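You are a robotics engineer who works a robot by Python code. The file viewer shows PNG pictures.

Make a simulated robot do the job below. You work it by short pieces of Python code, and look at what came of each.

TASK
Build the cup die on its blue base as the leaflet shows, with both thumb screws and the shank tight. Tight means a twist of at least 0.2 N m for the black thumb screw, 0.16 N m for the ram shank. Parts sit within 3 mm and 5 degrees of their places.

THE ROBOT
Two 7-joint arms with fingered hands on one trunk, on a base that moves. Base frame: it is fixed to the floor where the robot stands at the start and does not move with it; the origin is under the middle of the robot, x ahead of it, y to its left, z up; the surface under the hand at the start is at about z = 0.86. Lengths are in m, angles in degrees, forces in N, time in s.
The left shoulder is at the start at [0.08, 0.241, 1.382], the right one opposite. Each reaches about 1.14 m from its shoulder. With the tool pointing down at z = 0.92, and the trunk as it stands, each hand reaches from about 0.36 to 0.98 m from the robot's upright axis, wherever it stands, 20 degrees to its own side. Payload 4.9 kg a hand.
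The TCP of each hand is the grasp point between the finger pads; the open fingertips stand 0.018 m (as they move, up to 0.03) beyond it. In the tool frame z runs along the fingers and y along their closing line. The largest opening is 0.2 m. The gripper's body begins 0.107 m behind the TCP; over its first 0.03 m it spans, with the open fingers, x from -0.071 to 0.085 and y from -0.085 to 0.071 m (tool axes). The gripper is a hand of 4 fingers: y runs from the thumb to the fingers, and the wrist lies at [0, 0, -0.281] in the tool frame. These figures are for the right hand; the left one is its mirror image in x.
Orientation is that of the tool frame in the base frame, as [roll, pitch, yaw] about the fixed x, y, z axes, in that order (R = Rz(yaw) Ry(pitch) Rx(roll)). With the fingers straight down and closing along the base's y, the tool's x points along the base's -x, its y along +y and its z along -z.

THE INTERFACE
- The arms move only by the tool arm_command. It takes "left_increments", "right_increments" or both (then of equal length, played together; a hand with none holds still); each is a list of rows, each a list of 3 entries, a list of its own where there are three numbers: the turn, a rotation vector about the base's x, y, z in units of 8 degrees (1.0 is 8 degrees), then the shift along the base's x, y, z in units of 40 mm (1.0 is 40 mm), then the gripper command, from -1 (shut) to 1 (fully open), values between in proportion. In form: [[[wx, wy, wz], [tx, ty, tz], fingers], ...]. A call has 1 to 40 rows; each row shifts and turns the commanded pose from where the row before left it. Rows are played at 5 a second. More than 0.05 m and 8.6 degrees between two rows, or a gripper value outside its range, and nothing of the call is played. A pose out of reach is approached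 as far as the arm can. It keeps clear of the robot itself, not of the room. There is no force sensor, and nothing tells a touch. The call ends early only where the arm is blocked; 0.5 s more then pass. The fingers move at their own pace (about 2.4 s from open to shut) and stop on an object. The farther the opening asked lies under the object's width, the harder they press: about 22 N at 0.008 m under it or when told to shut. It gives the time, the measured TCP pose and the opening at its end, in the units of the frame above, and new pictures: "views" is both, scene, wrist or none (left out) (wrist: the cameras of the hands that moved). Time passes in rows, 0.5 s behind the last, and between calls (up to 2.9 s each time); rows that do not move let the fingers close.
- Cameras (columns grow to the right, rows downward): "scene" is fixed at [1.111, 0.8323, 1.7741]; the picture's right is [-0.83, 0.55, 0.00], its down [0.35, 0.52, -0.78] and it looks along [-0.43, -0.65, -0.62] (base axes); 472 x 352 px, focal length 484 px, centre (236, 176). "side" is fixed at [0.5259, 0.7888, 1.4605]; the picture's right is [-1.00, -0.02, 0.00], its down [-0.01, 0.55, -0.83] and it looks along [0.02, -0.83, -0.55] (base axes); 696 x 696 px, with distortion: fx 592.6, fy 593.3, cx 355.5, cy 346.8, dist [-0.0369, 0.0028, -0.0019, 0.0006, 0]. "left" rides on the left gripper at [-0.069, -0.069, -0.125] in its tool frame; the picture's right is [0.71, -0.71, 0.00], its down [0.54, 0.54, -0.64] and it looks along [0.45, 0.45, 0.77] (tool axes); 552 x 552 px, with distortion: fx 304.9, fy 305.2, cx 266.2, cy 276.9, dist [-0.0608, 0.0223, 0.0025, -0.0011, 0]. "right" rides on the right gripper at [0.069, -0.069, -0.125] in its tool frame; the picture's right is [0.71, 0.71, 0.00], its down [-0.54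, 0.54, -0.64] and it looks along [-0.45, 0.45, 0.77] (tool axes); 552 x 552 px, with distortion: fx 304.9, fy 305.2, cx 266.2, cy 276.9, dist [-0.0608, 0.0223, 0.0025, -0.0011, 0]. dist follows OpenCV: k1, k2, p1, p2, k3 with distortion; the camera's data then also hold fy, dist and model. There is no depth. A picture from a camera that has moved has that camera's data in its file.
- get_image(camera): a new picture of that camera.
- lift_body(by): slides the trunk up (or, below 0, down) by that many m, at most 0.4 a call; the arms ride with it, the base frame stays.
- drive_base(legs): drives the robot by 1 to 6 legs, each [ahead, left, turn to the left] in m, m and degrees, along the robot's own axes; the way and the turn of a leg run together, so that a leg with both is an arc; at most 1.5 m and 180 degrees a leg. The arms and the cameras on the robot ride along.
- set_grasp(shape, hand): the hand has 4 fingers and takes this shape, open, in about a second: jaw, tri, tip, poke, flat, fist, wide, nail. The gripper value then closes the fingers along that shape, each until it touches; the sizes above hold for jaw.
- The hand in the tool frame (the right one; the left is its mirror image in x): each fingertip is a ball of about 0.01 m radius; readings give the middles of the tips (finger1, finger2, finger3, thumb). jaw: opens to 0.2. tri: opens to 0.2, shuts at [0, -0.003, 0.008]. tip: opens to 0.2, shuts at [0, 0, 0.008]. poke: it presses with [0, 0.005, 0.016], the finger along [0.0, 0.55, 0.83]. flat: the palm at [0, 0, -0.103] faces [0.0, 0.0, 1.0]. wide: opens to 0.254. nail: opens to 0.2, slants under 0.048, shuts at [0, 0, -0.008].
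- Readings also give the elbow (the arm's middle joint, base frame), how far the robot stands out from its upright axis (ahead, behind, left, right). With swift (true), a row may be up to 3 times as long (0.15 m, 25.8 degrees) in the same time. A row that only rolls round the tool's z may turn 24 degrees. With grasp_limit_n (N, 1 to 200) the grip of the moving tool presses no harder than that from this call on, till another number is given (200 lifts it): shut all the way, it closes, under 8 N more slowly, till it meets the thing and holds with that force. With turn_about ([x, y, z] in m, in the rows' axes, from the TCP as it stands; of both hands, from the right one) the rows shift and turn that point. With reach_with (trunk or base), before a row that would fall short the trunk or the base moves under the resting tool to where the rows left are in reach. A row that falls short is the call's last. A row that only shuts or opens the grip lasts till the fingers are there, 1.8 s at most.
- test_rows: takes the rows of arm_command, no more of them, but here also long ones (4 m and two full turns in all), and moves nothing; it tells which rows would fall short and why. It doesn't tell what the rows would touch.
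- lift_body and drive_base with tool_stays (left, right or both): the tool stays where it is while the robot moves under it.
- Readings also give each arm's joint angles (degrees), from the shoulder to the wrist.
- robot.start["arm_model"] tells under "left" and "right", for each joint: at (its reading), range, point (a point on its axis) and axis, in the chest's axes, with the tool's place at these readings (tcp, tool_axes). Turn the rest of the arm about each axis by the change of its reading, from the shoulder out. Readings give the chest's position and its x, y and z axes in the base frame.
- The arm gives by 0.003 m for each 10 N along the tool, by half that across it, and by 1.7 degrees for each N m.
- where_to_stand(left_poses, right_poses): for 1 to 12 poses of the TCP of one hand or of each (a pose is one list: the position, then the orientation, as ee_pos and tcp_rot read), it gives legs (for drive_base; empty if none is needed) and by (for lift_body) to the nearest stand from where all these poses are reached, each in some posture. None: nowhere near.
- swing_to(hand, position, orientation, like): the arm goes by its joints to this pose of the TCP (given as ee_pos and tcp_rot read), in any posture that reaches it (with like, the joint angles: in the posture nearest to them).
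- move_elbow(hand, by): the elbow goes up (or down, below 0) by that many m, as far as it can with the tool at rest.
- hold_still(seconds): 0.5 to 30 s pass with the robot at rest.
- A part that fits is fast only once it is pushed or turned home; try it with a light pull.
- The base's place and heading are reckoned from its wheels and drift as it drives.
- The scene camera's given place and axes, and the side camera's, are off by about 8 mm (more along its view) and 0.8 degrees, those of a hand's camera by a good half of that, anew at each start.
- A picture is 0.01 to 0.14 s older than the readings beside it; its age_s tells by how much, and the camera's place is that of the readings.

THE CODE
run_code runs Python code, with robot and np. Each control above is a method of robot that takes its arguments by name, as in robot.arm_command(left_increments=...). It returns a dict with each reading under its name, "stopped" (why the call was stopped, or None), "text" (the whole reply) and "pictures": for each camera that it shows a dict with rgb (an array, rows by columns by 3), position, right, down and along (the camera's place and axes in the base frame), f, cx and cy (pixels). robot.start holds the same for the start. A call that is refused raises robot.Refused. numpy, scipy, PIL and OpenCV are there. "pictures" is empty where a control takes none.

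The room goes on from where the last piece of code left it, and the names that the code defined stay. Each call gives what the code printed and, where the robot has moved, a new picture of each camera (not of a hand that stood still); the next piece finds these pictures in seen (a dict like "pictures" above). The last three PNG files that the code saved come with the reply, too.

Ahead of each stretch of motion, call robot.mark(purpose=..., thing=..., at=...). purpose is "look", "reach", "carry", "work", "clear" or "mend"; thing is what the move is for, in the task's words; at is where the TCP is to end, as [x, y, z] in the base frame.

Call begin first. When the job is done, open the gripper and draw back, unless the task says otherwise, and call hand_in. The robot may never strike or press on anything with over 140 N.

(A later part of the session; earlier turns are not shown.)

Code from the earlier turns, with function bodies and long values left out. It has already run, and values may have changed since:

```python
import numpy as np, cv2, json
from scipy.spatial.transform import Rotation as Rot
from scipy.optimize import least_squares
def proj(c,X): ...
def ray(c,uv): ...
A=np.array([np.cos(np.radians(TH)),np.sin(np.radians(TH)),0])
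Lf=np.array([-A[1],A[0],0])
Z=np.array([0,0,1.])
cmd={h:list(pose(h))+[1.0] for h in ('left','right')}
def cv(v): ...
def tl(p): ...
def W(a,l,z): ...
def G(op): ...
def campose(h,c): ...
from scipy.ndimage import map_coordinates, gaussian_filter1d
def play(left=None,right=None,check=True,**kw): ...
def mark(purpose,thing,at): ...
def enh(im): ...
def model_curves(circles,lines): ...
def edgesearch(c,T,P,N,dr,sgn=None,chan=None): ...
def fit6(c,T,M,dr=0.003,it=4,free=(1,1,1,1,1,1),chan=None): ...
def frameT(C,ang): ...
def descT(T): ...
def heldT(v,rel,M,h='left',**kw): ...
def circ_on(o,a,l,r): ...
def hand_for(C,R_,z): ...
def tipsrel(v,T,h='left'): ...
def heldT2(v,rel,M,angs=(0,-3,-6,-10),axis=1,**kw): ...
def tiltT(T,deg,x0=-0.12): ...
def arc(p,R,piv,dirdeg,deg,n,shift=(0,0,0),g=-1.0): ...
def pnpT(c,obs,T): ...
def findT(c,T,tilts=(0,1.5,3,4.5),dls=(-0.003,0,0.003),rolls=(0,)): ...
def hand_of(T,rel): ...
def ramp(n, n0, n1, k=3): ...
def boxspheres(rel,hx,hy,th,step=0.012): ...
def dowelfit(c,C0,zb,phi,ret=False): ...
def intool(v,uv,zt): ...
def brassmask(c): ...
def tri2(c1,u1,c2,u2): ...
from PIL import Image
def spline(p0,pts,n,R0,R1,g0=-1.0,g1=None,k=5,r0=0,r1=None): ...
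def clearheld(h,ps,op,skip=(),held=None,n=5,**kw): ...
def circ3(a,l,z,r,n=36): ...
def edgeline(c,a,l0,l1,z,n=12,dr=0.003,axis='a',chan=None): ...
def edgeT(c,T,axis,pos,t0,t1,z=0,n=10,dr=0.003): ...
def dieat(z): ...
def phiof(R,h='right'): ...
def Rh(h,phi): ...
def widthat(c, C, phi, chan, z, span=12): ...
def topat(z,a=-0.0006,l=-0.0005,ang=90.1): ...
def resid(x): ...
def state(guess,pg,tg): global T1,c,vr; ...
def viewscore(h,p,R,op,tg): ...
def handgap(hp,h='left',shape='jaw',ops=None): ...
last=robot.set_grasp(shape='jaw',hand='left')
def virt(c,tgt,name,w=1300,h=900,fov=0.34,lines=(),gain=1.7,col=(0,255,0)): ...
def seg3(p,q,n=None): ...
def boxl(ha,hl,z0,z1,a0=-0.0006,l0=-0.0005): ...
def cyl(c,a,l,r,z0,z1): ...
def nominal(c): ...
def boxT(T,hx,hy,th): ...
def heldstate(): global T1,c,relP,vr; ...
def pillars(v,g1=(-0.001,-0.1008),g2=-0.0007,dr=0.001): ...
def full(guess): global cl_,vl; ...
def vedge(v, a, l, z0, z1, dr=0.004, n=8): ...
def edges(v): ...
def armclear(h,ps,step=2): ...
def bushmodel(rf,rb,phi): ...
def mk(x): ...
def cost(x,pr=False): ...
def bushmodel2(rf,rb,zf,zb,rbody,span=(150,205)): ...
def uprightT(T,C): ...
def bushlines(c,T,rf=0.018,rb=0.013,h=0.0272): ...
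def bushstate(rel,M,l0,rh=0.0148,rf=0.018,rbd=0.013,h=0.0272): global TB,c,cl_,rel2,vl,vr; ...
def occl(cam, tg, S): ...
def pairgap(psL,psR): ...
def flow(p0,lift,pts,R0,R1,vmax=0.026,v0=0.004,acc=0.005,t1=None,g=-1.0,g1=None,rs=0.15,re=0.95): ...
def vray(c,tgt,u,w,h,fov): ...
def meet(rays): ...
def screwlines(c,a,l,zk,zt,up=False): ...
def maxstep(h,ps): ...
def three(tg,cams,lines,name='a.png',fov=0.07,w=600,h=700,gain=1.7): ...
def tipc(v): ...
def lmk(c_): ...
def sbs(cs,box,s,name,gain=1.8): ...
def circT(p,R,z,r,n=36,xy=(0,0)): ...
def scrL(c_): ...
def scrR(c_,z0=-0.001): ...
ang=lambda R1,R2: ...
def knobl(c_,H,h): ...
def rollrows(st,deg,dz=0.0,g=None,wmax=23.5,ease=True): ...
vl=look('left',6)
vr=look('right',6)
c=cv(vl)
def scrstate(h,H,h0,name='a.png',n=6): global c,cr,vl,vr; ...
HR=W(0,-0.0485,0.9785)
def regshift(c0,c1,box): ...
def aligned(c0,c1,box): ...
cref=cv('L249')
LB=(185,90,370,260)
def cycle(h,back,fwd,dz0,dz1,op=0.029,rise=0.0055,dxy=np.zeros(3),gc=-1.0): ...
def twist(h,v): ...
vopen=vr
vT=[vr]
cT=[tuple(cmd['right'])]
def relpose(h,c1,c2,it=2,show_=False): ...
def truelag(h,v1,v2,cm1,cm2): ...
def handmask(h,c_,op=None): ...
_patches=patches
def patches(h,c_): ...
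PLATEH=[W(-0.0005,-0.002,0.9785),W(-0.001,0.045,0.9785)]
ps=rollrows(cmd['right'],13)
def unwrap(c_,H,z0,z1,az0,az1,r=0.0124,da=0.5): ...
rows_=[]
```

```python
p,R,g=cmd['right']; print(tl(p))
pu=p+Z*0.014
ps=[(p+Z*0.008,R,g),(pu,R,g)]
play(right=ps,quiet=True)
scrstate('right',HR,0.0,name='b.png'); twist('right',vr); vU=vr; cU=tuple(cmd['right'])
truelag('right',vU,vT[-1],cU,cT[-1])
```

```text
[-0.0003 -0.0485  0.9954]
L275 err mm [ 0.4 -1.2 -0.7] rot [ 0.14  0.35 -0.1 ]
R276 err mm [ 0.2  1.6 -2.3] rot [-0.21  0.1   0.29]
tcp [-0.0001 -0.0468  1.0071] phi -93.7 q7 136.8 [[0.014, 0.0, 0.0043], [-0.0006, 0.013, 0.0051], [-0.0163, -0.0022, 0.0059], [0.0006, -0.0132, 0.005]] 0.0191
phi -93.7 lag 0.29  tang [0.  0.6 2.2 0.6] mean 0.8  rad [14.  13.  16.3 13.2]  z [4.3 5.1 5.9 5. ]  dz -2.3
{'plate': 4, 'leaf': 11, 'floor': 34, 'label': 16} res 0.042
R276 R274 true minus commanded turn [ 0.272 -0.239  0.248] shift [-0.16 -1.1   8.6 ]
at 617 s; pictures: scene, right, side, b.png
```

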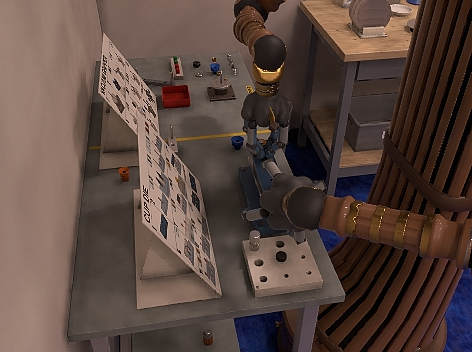

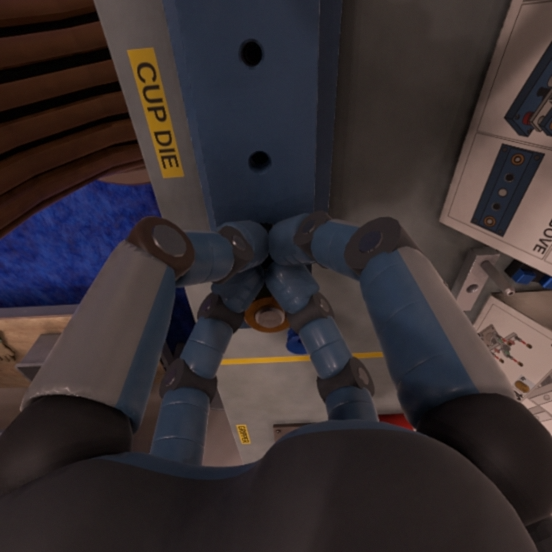

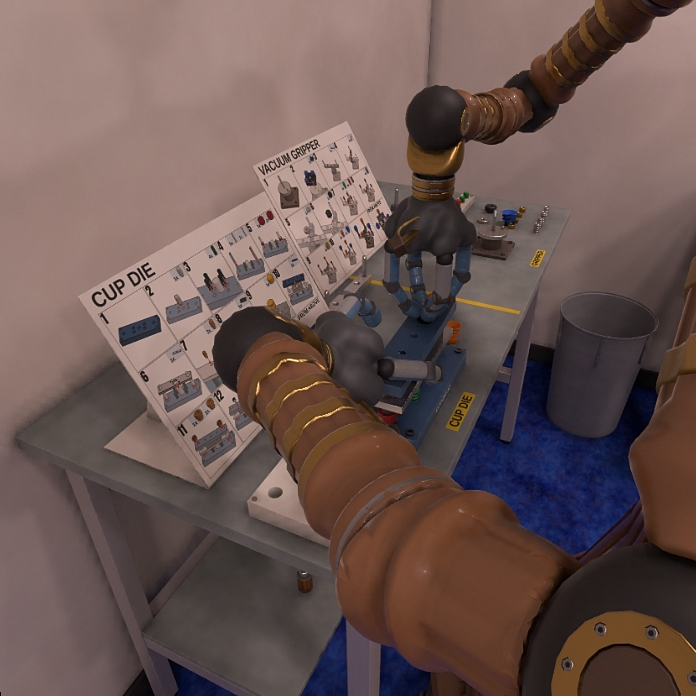

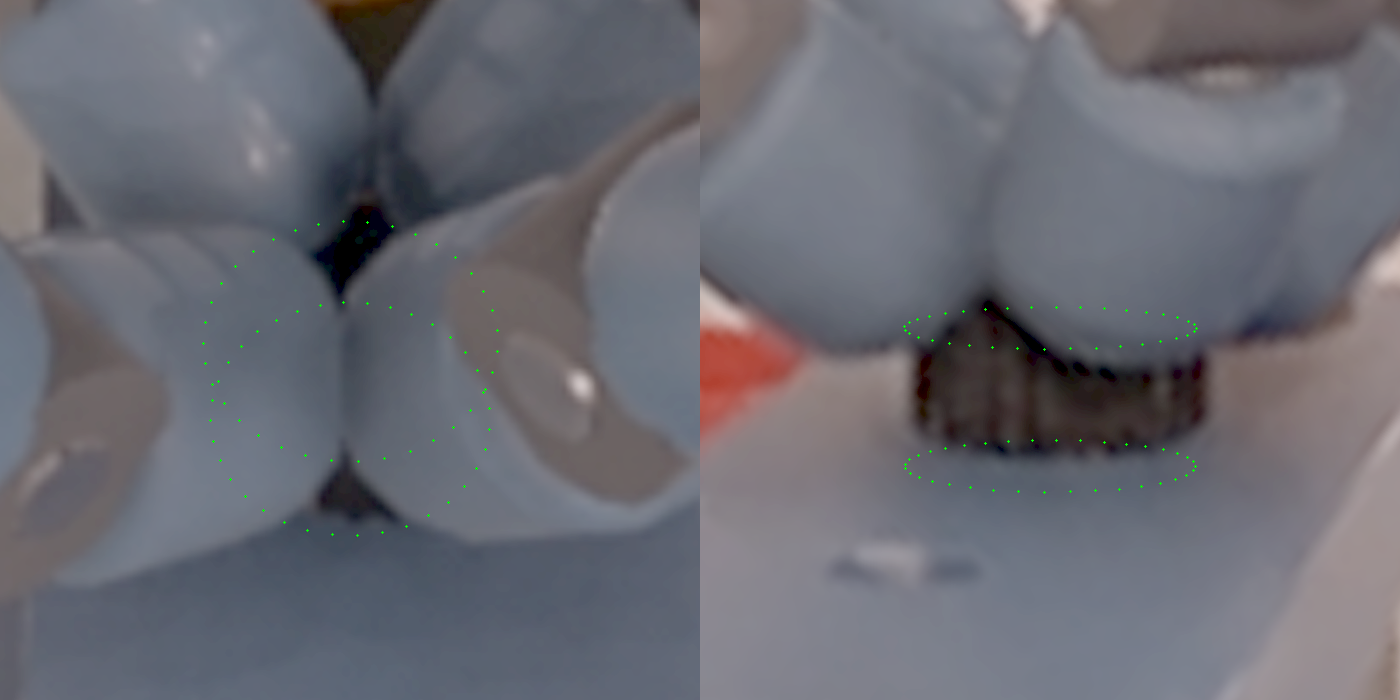

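```python
_=virt(c,W(-0.01,0.02,0.95),'b.png',fov=0.2)
mark('mend','blue top plate',p+Z*0.004)
ps=[(p+Z*dz,R,g) for dz in (0.011,0.008,0.005,0.004)]
play(right=ps,quiet=True)
scrstate('right',HR,0.0,name='a.png'); twist('right',vr)
_=virt(c,W(-0.01,0.02,0.95),'c.png',fov=0.2)
```

```text
L277 err mm [-0.1 -1.8 -1.2] rot [ 0.13  0.33 -0.08]
R278 err mm [ 0.2 -0.1  3.3] rot [-0.13  0.15  0.29]
tcp [-0.0001 -0.0485  1.0027] phi -93.7 q7 136.4 [[0.0126, 0.0011, 0.005], [-0.0006, 0.013, 0.0051], [-0.0149, 0.0002, 0.0059], [-0.0002, -0.0126, 0.0047]] 0.0175
phi -93.7 lag 0.29  tang [ 1.1  0.6 -0.2 -0.2] mean 0.3  rad [12.6 13.  14.9 12.6]  z [5.  5.1 5.9 4.7]  dz 3.3
at 619 s; pictures: scene, right, side, b.png, a.png, c.png
```

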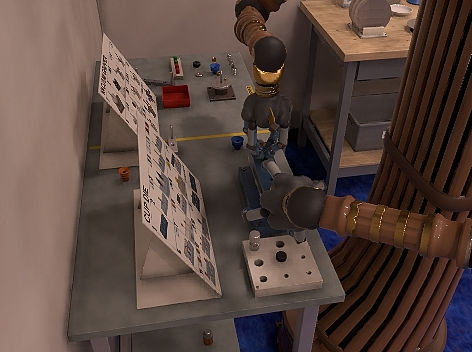

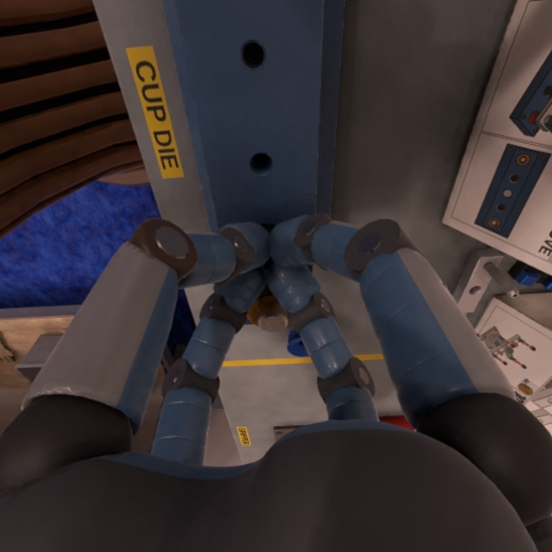

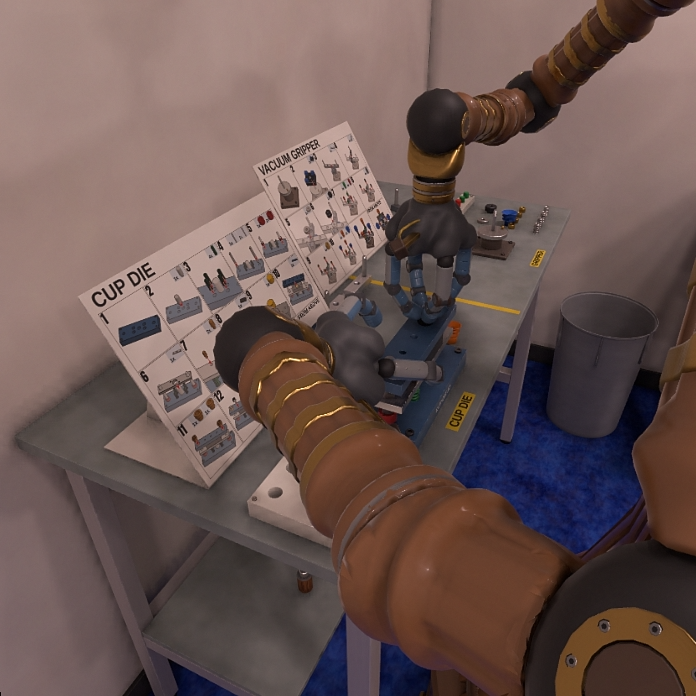

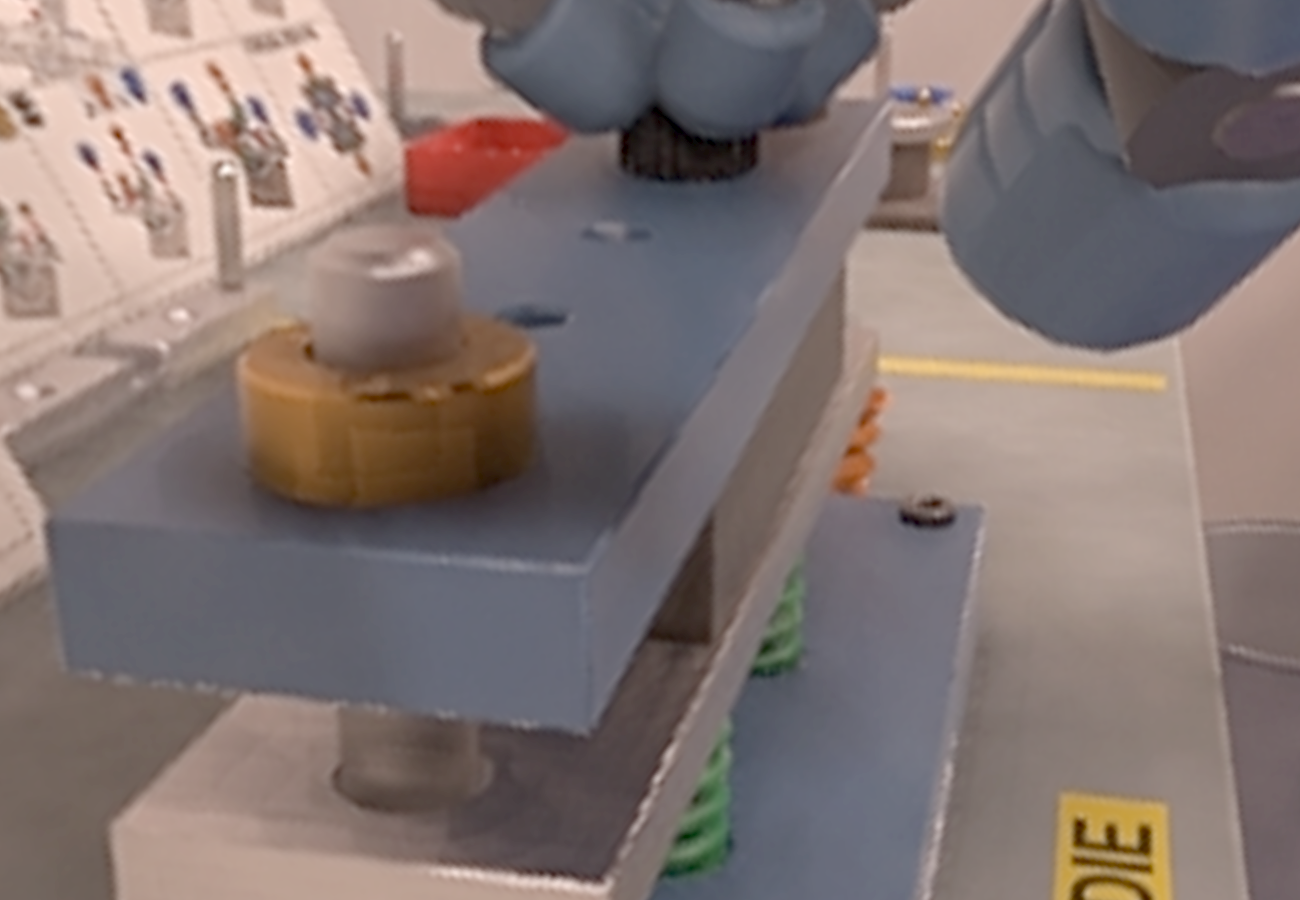

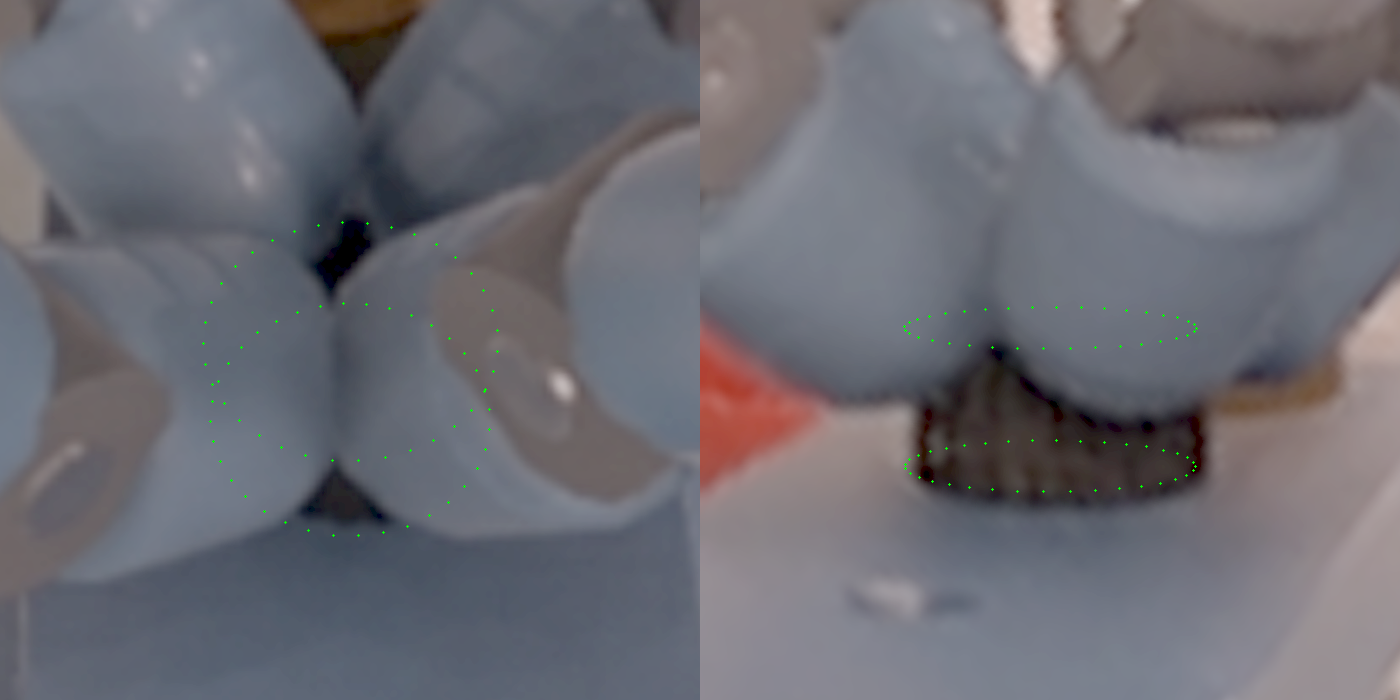

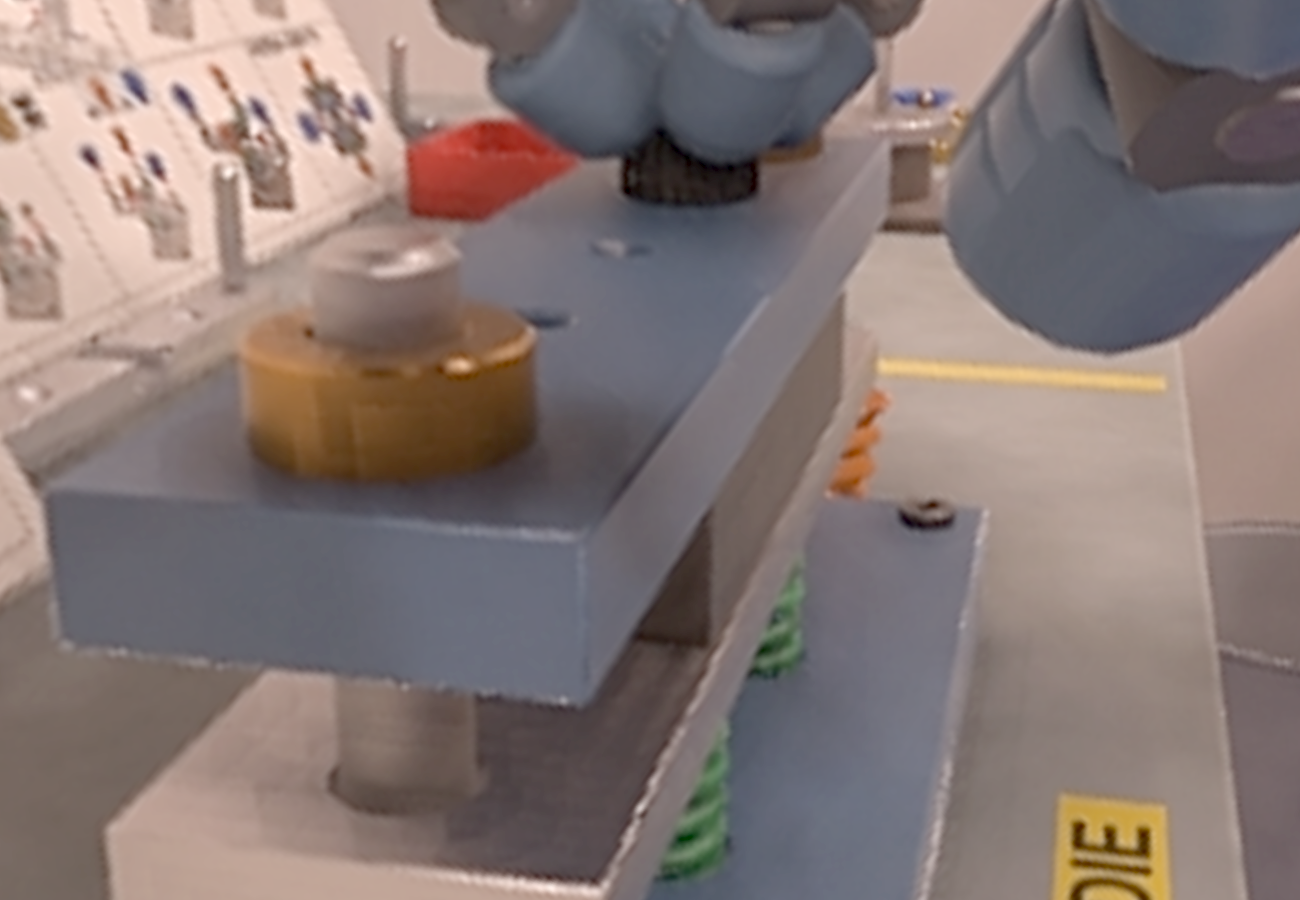

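```python
vT=[vr]; cT=[tuple(cmd['right'])]; vL0=vl
mark('work','black thumb screw',cmd['right'][0])
ps=rollrows(cmd['right'],26,dz=-0.001,wmax=9)
play(right=ps,quiet=True)
scrstate('right',HR,0.0); twist('right',vr); vT.append(vr); cT.append(tuple(cmd['right']))
truelag('right',vT[-2],vT[-1],cT[-2],cT[-1]); truelag('right',vT[-1],vT[-2],cT[-1],cT[-2])
def ribs(vs,ref,box,H,az0,az1,name='b.png',zr=(0.0005,0.0045),r=0.0124,n=24):
    rows_=[]
    for v in vs:
        ca=aligned(ref,cv(v),box)[0]; im,az=unwrap(ca,H,-0.002,0.013,az0-25,az1+25,r=r)
        g=im[int((0.013-zr[1])*1e4):int((0.013-zr[0])*1e4)].mean((0,2)); g=g-gaussian_filter1d(g,20); sel=(az>az0)&(az<az1)
        F=(g*np.exp(-1j*np.radians(az)*n))[sel].mean(); print(v,'rib phase',round(-np.degrees(np.angle(F))/n%(360/n),1),'amp',round(abs(F),2))
        rows_.append(np.clip(im*5,0,255).astype(np.uint8))
    Image.fromarray(cv2.resize(np.vstack(rows_),None,fx=4,fy=1.3)).save(name)
ribs((vL0,vl),cref,LB,HR,70,135)
```

```text
L279 err mm [-0.9 -1.8 -1.4] rot [ 0.11  0.27 -0.08]
R280 err mm [-0.8  0.3  5.2] rot [-0.16  0.14  0.54]
tcp [-0.0011 -0.0481  1.0036] phi -119.5 q7 156.2 [[0.014, -0.0025, 0.0047], [0.0045, 0.0144, 0.0059], [-0.0147, 0.0051, 0.006], [-0.0002, -0.0126, 0.0047]] 0.018
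phi -119.5 lag 0.54  tang [-2.5 -4.5 -5.1 -0.2] mean -3.1  rad [14.  14.4 14.7 12.6]  z [4.7 5.9 6.  4.7]  dz 5.2
{'plate': 4, 'leaf': 1, 'label': 1} res 0.023
R278 R280 true minus commanded turn [-0.219 -0.046  0.483] shift [1.05 0.02 1.11]
{'plate': 4, 'leaf': 1, 'label': 1} res 0.057
R280 R278 true minus commanded turn [ 0.114  0.053 -0.475] shift [-1.33  0.07 -1.38]
L277 rib phase 13.2 amp 0.6
L279 rib phase 12.2 amp 0.39
at 620 s; pictures: scene, right, side, a.png, b.png
```

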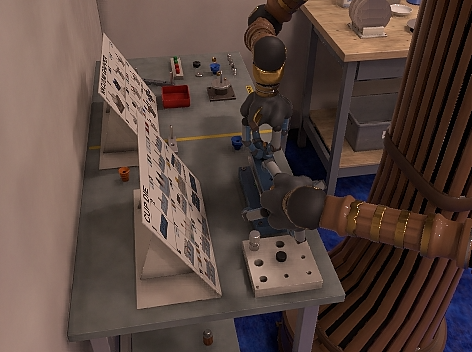

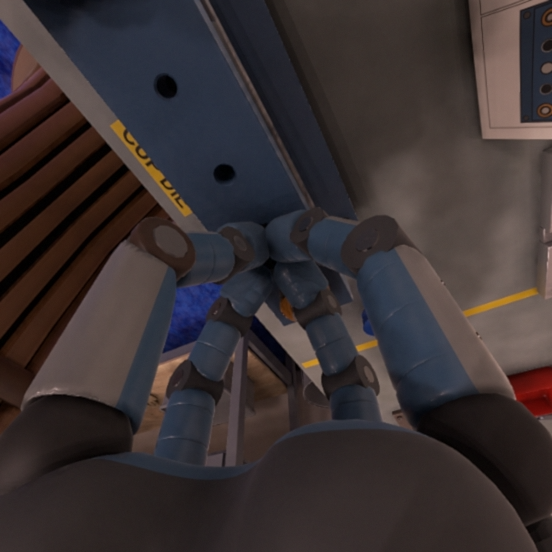

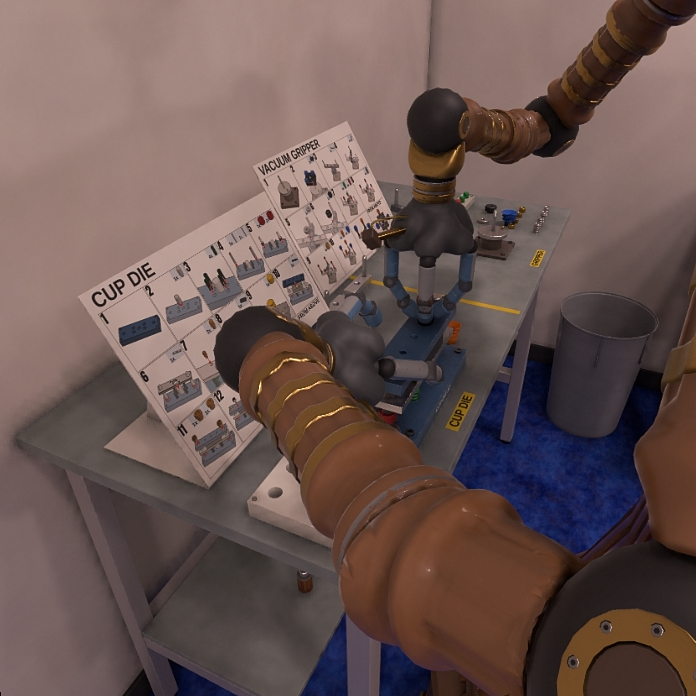

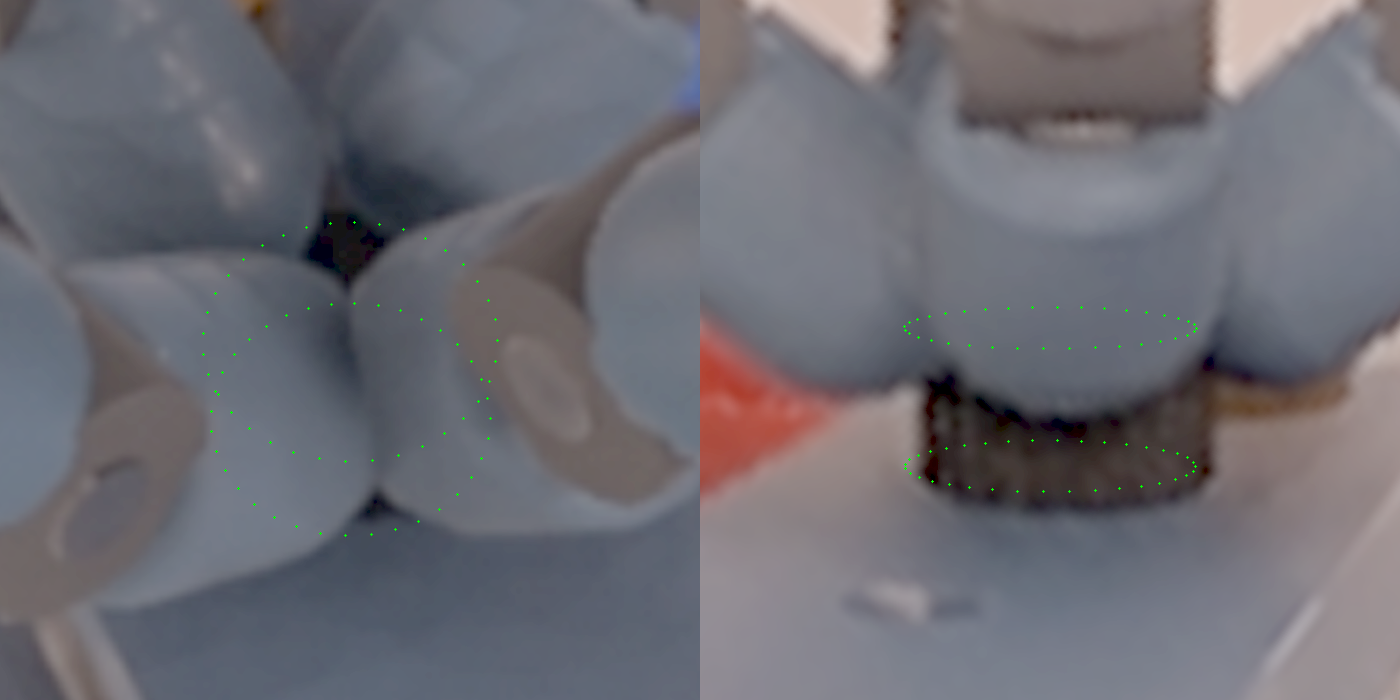

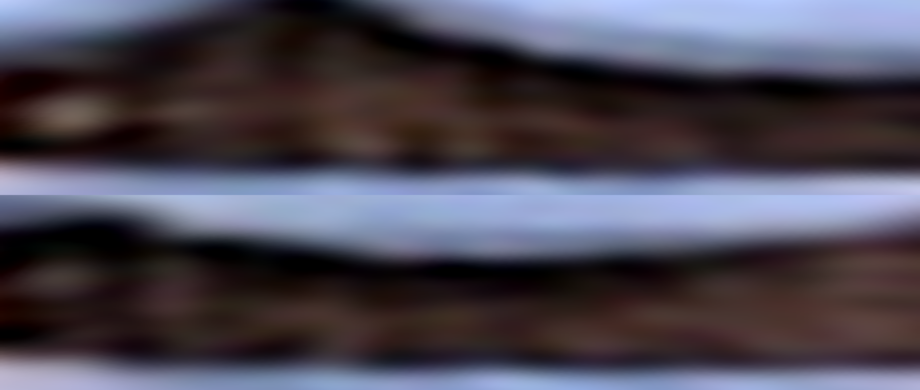

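```python
p,R,g=cmd['right']; vL1=vl
p1=p+Z*-0.004
ps=[(p+Z*-0.002,R,g),(p1,R,g)]+rollrows((p1,R,g),24,wmax=9)
play(right=ps,quiet=True)
scrstate('right',HR,0.0); twist('right',vr); vT.append(vr); cT.append(tuple(cmd['right']))
ribs((vL0,vL1,vl),cref,LB,HR,70,135)
```

```text
L281 err mm [ 0.  -1.  -1.5] rot [ 0.09  0.34 -0.15]
R282 err mm [0.4 0.4 8.4] rot [0.49 0.28 1.3 ]
tcp [ 0.     -0.0481  1.0028] phi -142.7 q7 172.3 [[0.0143, -0.0048, 0.0054], [0.0081, 0.0156, 0.0057], [-0.0153, 0.0089, 0.0053], [-0.0009, -0.0118, 0.0037]] 0.0181
phi -142.7 lag 1.30  tang [-4.8 -8.1 -8.9 -0.9] mean -5.7  rad [14.3 15.6 15.3 11.8]  z [5.4 5.7 5.3 3.7]  dz 8.4
L277 rib phase 13.2 amp 0.6
L279 rib phase 12.2 amp 0.39
L281 rib phase 11.9 amp 0.64
at 621 s; pictures: scene, right, side, a.png, b.png
```

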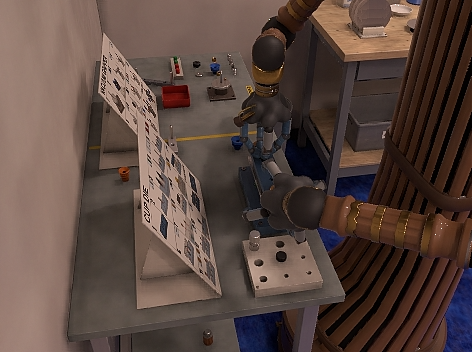

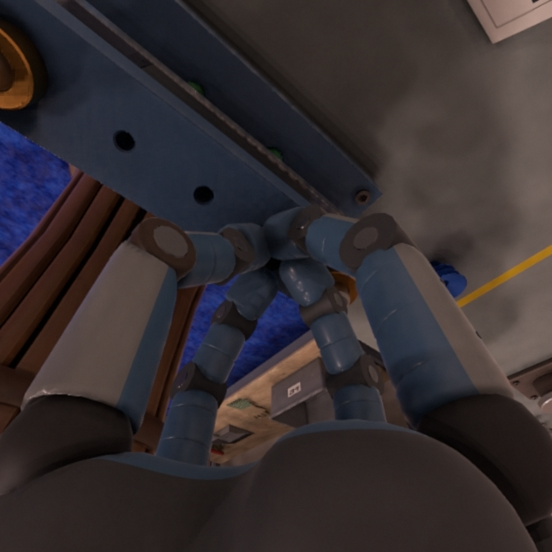

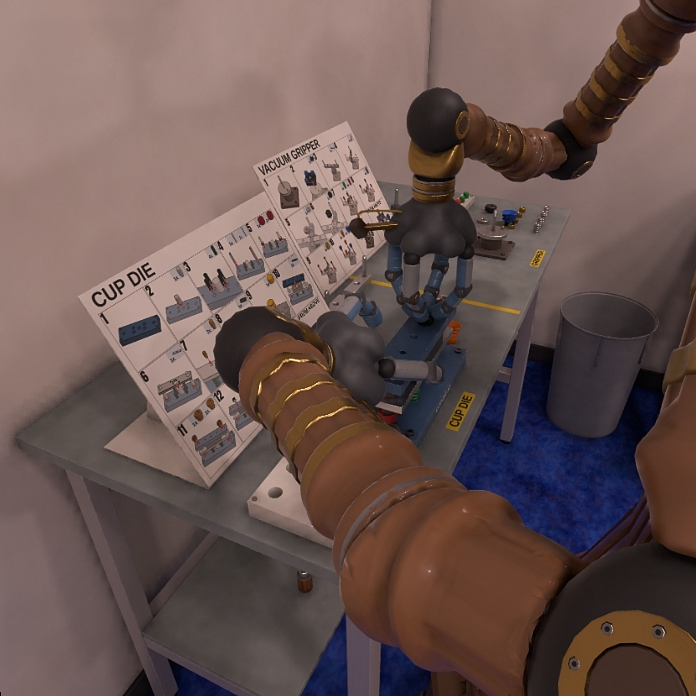

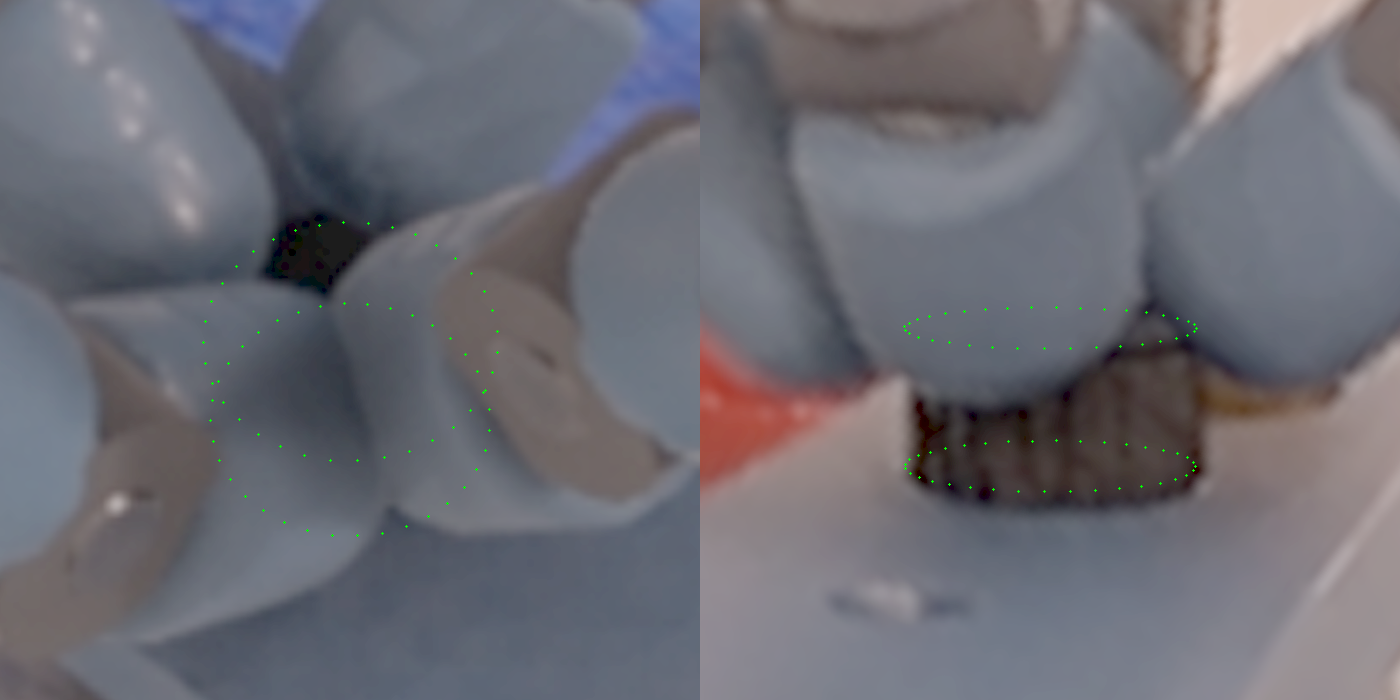

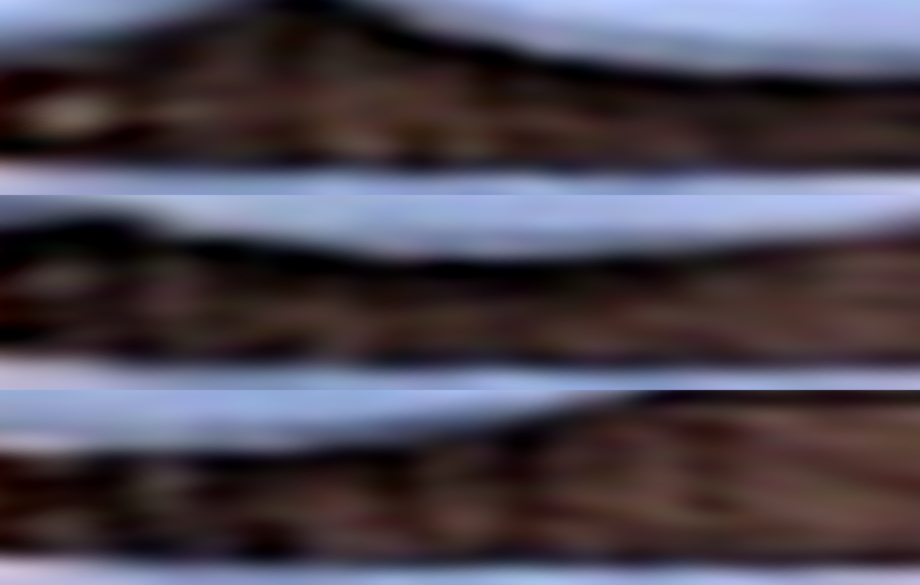

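```python
p,R,g=cmd['right']
p1=p+Z*0.0072
mark('clear','black thumb screw',p1+Z*0.0015)
ps=[(p+Z*0.005,R,g),(p1,R,g),(p1,R,G(0.028)),(p1,R,G(0.028))]
play(right=ps,quiet=True)
scrstate('right',HR,0.0); twist('right',vr); print(last['right_joint angles'])
def depthguess(c_,u):
    d=ray(c_,u); o=c_['position']; col=cv2.blur(c_['rgb'].astype(float),(9,9))[int(u[1]),int(u[0])]
    if d[2]>-0.1: return o+d*1.5
    for z,a0,a1,l0,l1 in ((0.9785,-0.031,0.03,-0.127,0.127),(0.8915,-0.056,0.055,-0.132,0.131),(0.8613,-0.11,0.5,-1,0.35)):
        X=o+d*(z-o[2])/d[2]; x=tl(X)
        if a0<x[0]<a1 and l0<x[1]<l1: return X
    return o+d*min(-o[2]/d[2],1.3) if col[2]>1.5*col[0] else o+d*0.6
def smallturn(h,v1,v2,name=None):
    c1=cv(v1); c2=cv(v2); g1=cv2.cvtColor(c1['rgb'],cv2.COLOR_RGB2GRAY); g2=cv2.cvtColor(c2['rgb'],cv2.COLOR_RGB2GRAY)
    nrm=lambda g: np.clip(128+60*(g-cv2.GaussianBlur(g,(0,0),6))/(np.sqrt(cv2.GaussianBlur((g-cv2.GaussianBlur(g,(0,0),6))**2,(0,0),8))+1.5),0,255).astype(np.uint8)
    m=255-cv2.dilate(handmask(h,c1),np.ones((35,35),np.uint8)); m[:10]=0; m[:,:10]=0; m[:,-10:]=0
    pts=cv2.goodFeaturesToTrack(g1,250,0.004,9,mask=m,blockSize=7); n1,n2=nrm(g1.astype(np.float32)),nrm(g2.astype(np.float32))
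    q,st,_=cv2.calcOpticalFlowPyrLK(n1,n2,pts,None,winSize=(17,17),maxLevel=2); b,st2,_=cv2.calcOpticalFlowPyrLK(n2,n1,q,None,winSize=(17,17),maxLevel=2)
    ok=(st[:,0]>0)&(np.linalg.norm(b-pts,axis=2)[:,0]<0.1); pts=pts[ok,0]; q=q[ok,0]
    X=np.array([depthguess(c1,u) for u in pts]); p1_,R1_=campose(h,c1)
    def moved(e):
        d=dict(c1); Q=Rot.from_rotvec(e[3:]).as_matrix(); d['position']=p1_+Q@(c1['position']-p1_)+e[:3]
        for k in ('right','down','along'): d[k]=Q@c1[k]
        return d
    s_=least_squares(lambda e:(proj(moved(e),X)-q).ravel(),np.zeros(6),loss='cauchy',f_scale=0.15,x_scale=0.001)
    print(v1,'->',v2,len(X),'pts, res',round(float(np.median(np.abs(s_.fun))),3),'turn',np.round(np.degrees(s_.x[3:]),3),'shift',np.round(s_.x[:3]*1000,2),' => %.2f N m'%(-np.degrees(s_.x[5])/1.7))
    return s_.x
smallturn('right',vT[-1],vr); smallturn('right',vr,vT[-1]); smallturn('right','R268','R270'); smallturn('right','R274','R278')
ribs(('L281',vl),cref,LB,HR,110,150)
```

```text
L283 err mm [ 0.5 -1.  -1.4] rot [ 0.1   0.4  -0.16]
R284 err mm [ 1.5 -0.5  2.5] rot [0.13 0.38 0.25]
tcp [ 0.0012 -0.049   1.0041] phi -143.7 q7 172.6 [[0.0239, -0.0005, 0.0076], [0.0009, 0.0239, 0.0078], [-0.0242, -0.0003, 0.008], [0.0001, -0.0242, 0.008]] 0.0276
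phi -143.7 lag 0.25  tang [-0.5 -0.9  0.3  0.1] mean -0.2  rad [23.9 23.9 24.2 24.2]  z [7.6 7.8 8.  8. ]  dz 2.5
[59.9, 35.8, -111.5, 130.8, 36.0, -111.6, 172.6]
R282 -> R284 25 pts, res 2.487 turn [-0.939 -0.642 -1.14 ] shift [ 1.62 -1.63 -0.06]  => 0.67 N m
R284 -> R282 25 pts, res 0.263 turn [ 0.275 -0.169  2.712] shift [-1.49  1.48 -0.84]  => -1.60 N m
R268 -> R270 180 pts, res 0.056 turn [0.01  0.018 0.024] shift [ 1.2   0.69 -0.95]  => -0.01 N m
R274 -> R278 121 pts, res 0.047 turn [-0.232  0.232 -0.259] shift [-0.74  0.18  1.34]  => 0.15 N m
L281 rib phase 11.7 amp 0.26
L283 rib phase 10.6 amp 0.8
at 623 s; pictures: scene, right, side, a.png, b.png
```

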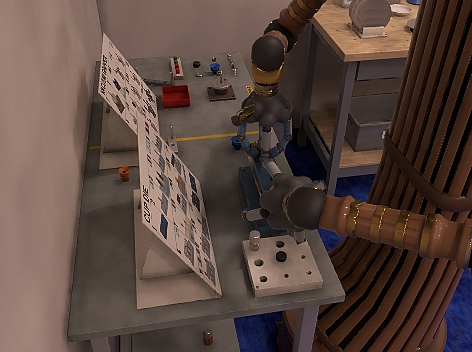

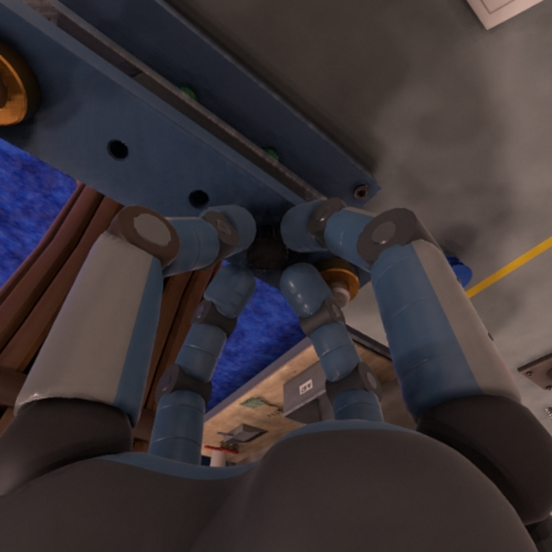

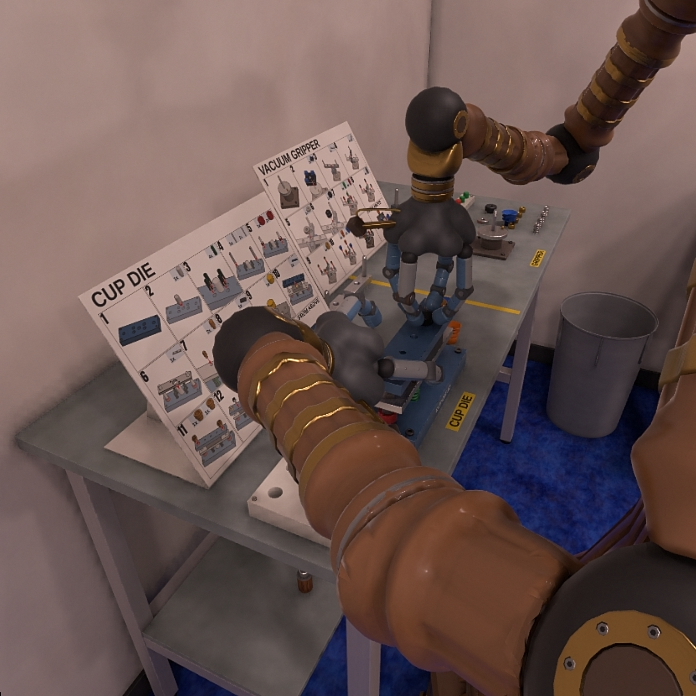

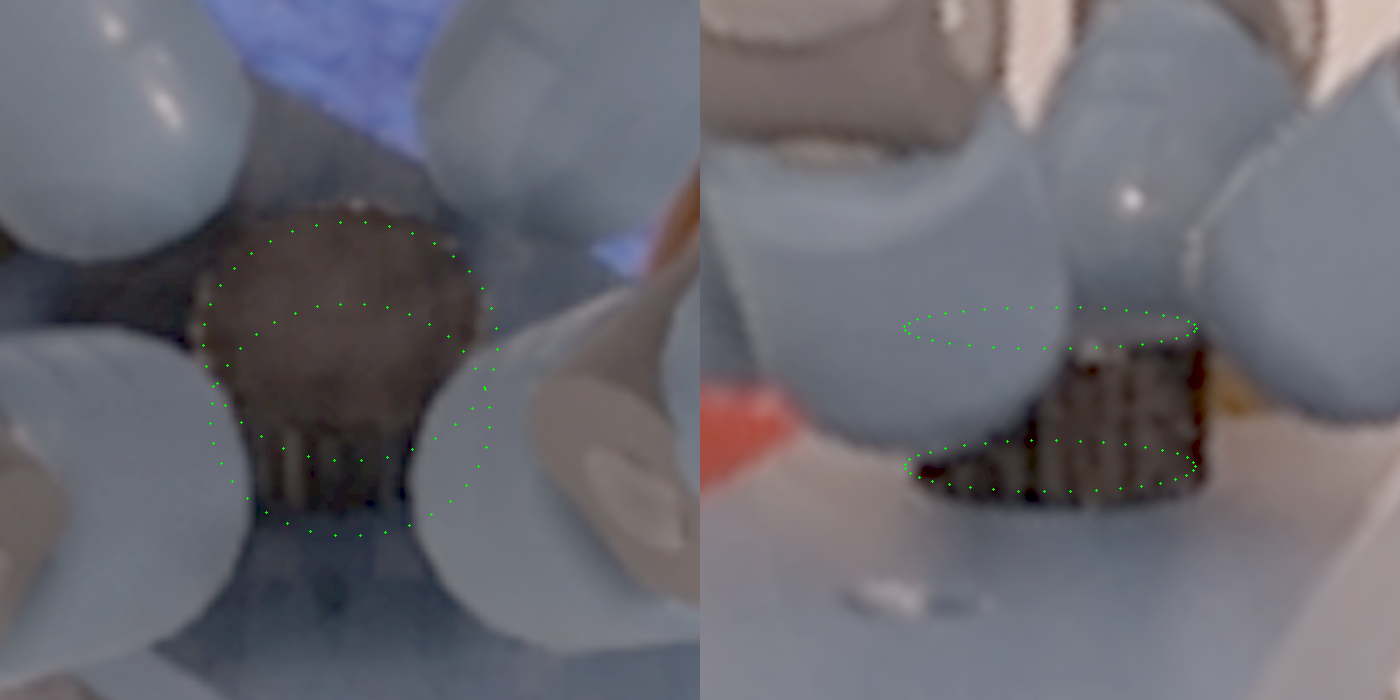

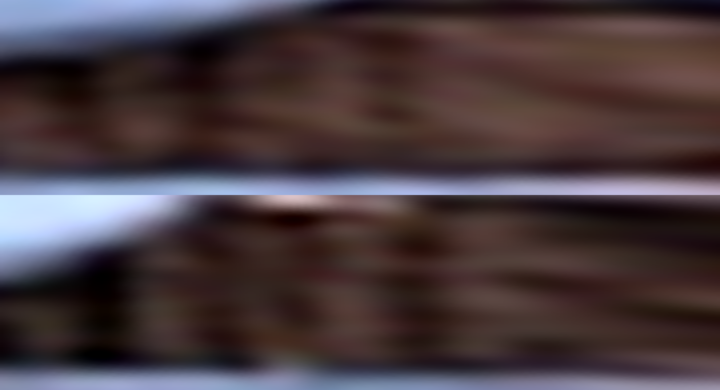

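```python
def smallturn(h,v1,v2,name=None):
    c1=cv(v1); c2=cv(v2); g1=cv2.cvtColor(c1['rgb'],cv2.COLOR_RGB2GRAY); g2=cv2.cvtColor(c2['rgb'],cv2.COLOR_RGB2GRAY)
    m=255-cv2.dilate(handmask(h,c1),np.ones((35,35),np.uint8)); m[:14]=0; m[:,:14]=0; m[:,-14:]=0
    pts=cv2.goodFeaturesToTrack(g1,250,0.004,9,mask=m,blockSize=7)[:,0]; X=np.array([depthguess(c1,u) for u in pts]); p1_,R1_=campose(h,c1)
    def moved(e):
        d=dict(c1); Q=Rot.from_rotvec(e[3:]).as_matrix(); d['position']=p1_+Q@(c1['position']-p1_)+e[:3]
        for k in ('right','down','along'): d[k]=Q@c1[k]
        return d
    u0=proj(c2,X); U=[];XX=[]; f1=g1.astype(np.float32); f2=g2.astype(np.float32)
    for u,w,x in zip(pts,u0,X):
        if w.min()<20 or w.max()>531: continue
        a=cv2.getRectSubPix(f1,(19,19),tuple(map(float,u))); b=cv2.getRectSubPix(f2,(39,39),tuple(map(float,w))); r=cv2.matchTemplate(b,a,cv2.TM_CCOEFF_NORMED); j,i=np.unravel_index(r.argmax(),r.shape)
        if r.max()<0.88 or min(i,j)<1 or max(i,j)>19: continue
        sx=(r[j,i+1]-r[j,i-1])/(2*(2*r[j,i]-r[j,i+1]-r[j,i-1])); sy=(r[j+1,i]-r[j-1,i])/(2*(2*r[j,i]-r[j+1,i]-r[j-1,i]))
        U.append(w+[i-10+sx,j-10+sy]); XX.append(x)
    U=np.array(U); XX=np.array(XX); e=np.zeros(6)
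    for fs in (3,1,0.25): s_=least_squares(lambda e:(proj(moved(e),XX)-U).ravel(),e,loss='cauchy',f_scale=fs,x_scale=0.001); e=s_.x
    print(v1,'->',v2,len(XX),'pts, res',round(float(np.median(np.abs(s_.fun))),3),'turn',np.round(np.degrees(s_.x[3:]),3),'shift',np.round(s_.x[:3]*1000,2),' => %.2f N m'%(-np.degrees(s_.x[5])/1.7))
    return s_.x
smallturn('right','R282','R284'); smallturn('right','R284','R282'); smallturn('right','R274','R278'); smallturn('right','R266','R264')
_=virt(c,W(-0.01,0.02,0.95),'c.png',fov=0.2)
```

```text
R282 -> R284 95 pts, res 1.073 turn [-0.241  0.16  -2.661] shift [ 1.67 -1.97  1.07]  => 1.57 N m
R284 -> R282 85 pts, res 0.636 turn [ 0.201 -0.103  2.612] shift [-1.66  1.83 -0.65]  => -1.54 N m
R274 -> R278 122 pts, res 0.175 turn [-0.228  0.237 -0.279] shift [-0.62  0.17  1.4 ]  => 0.16 N m
R266 -> R264 105 pts, res 0.151 turn [-0.251 -0.227 -0.598] shift [ 1.28  0.05 -4.27]  => 0.35 N m
at 623 s; pictures: c.png
```

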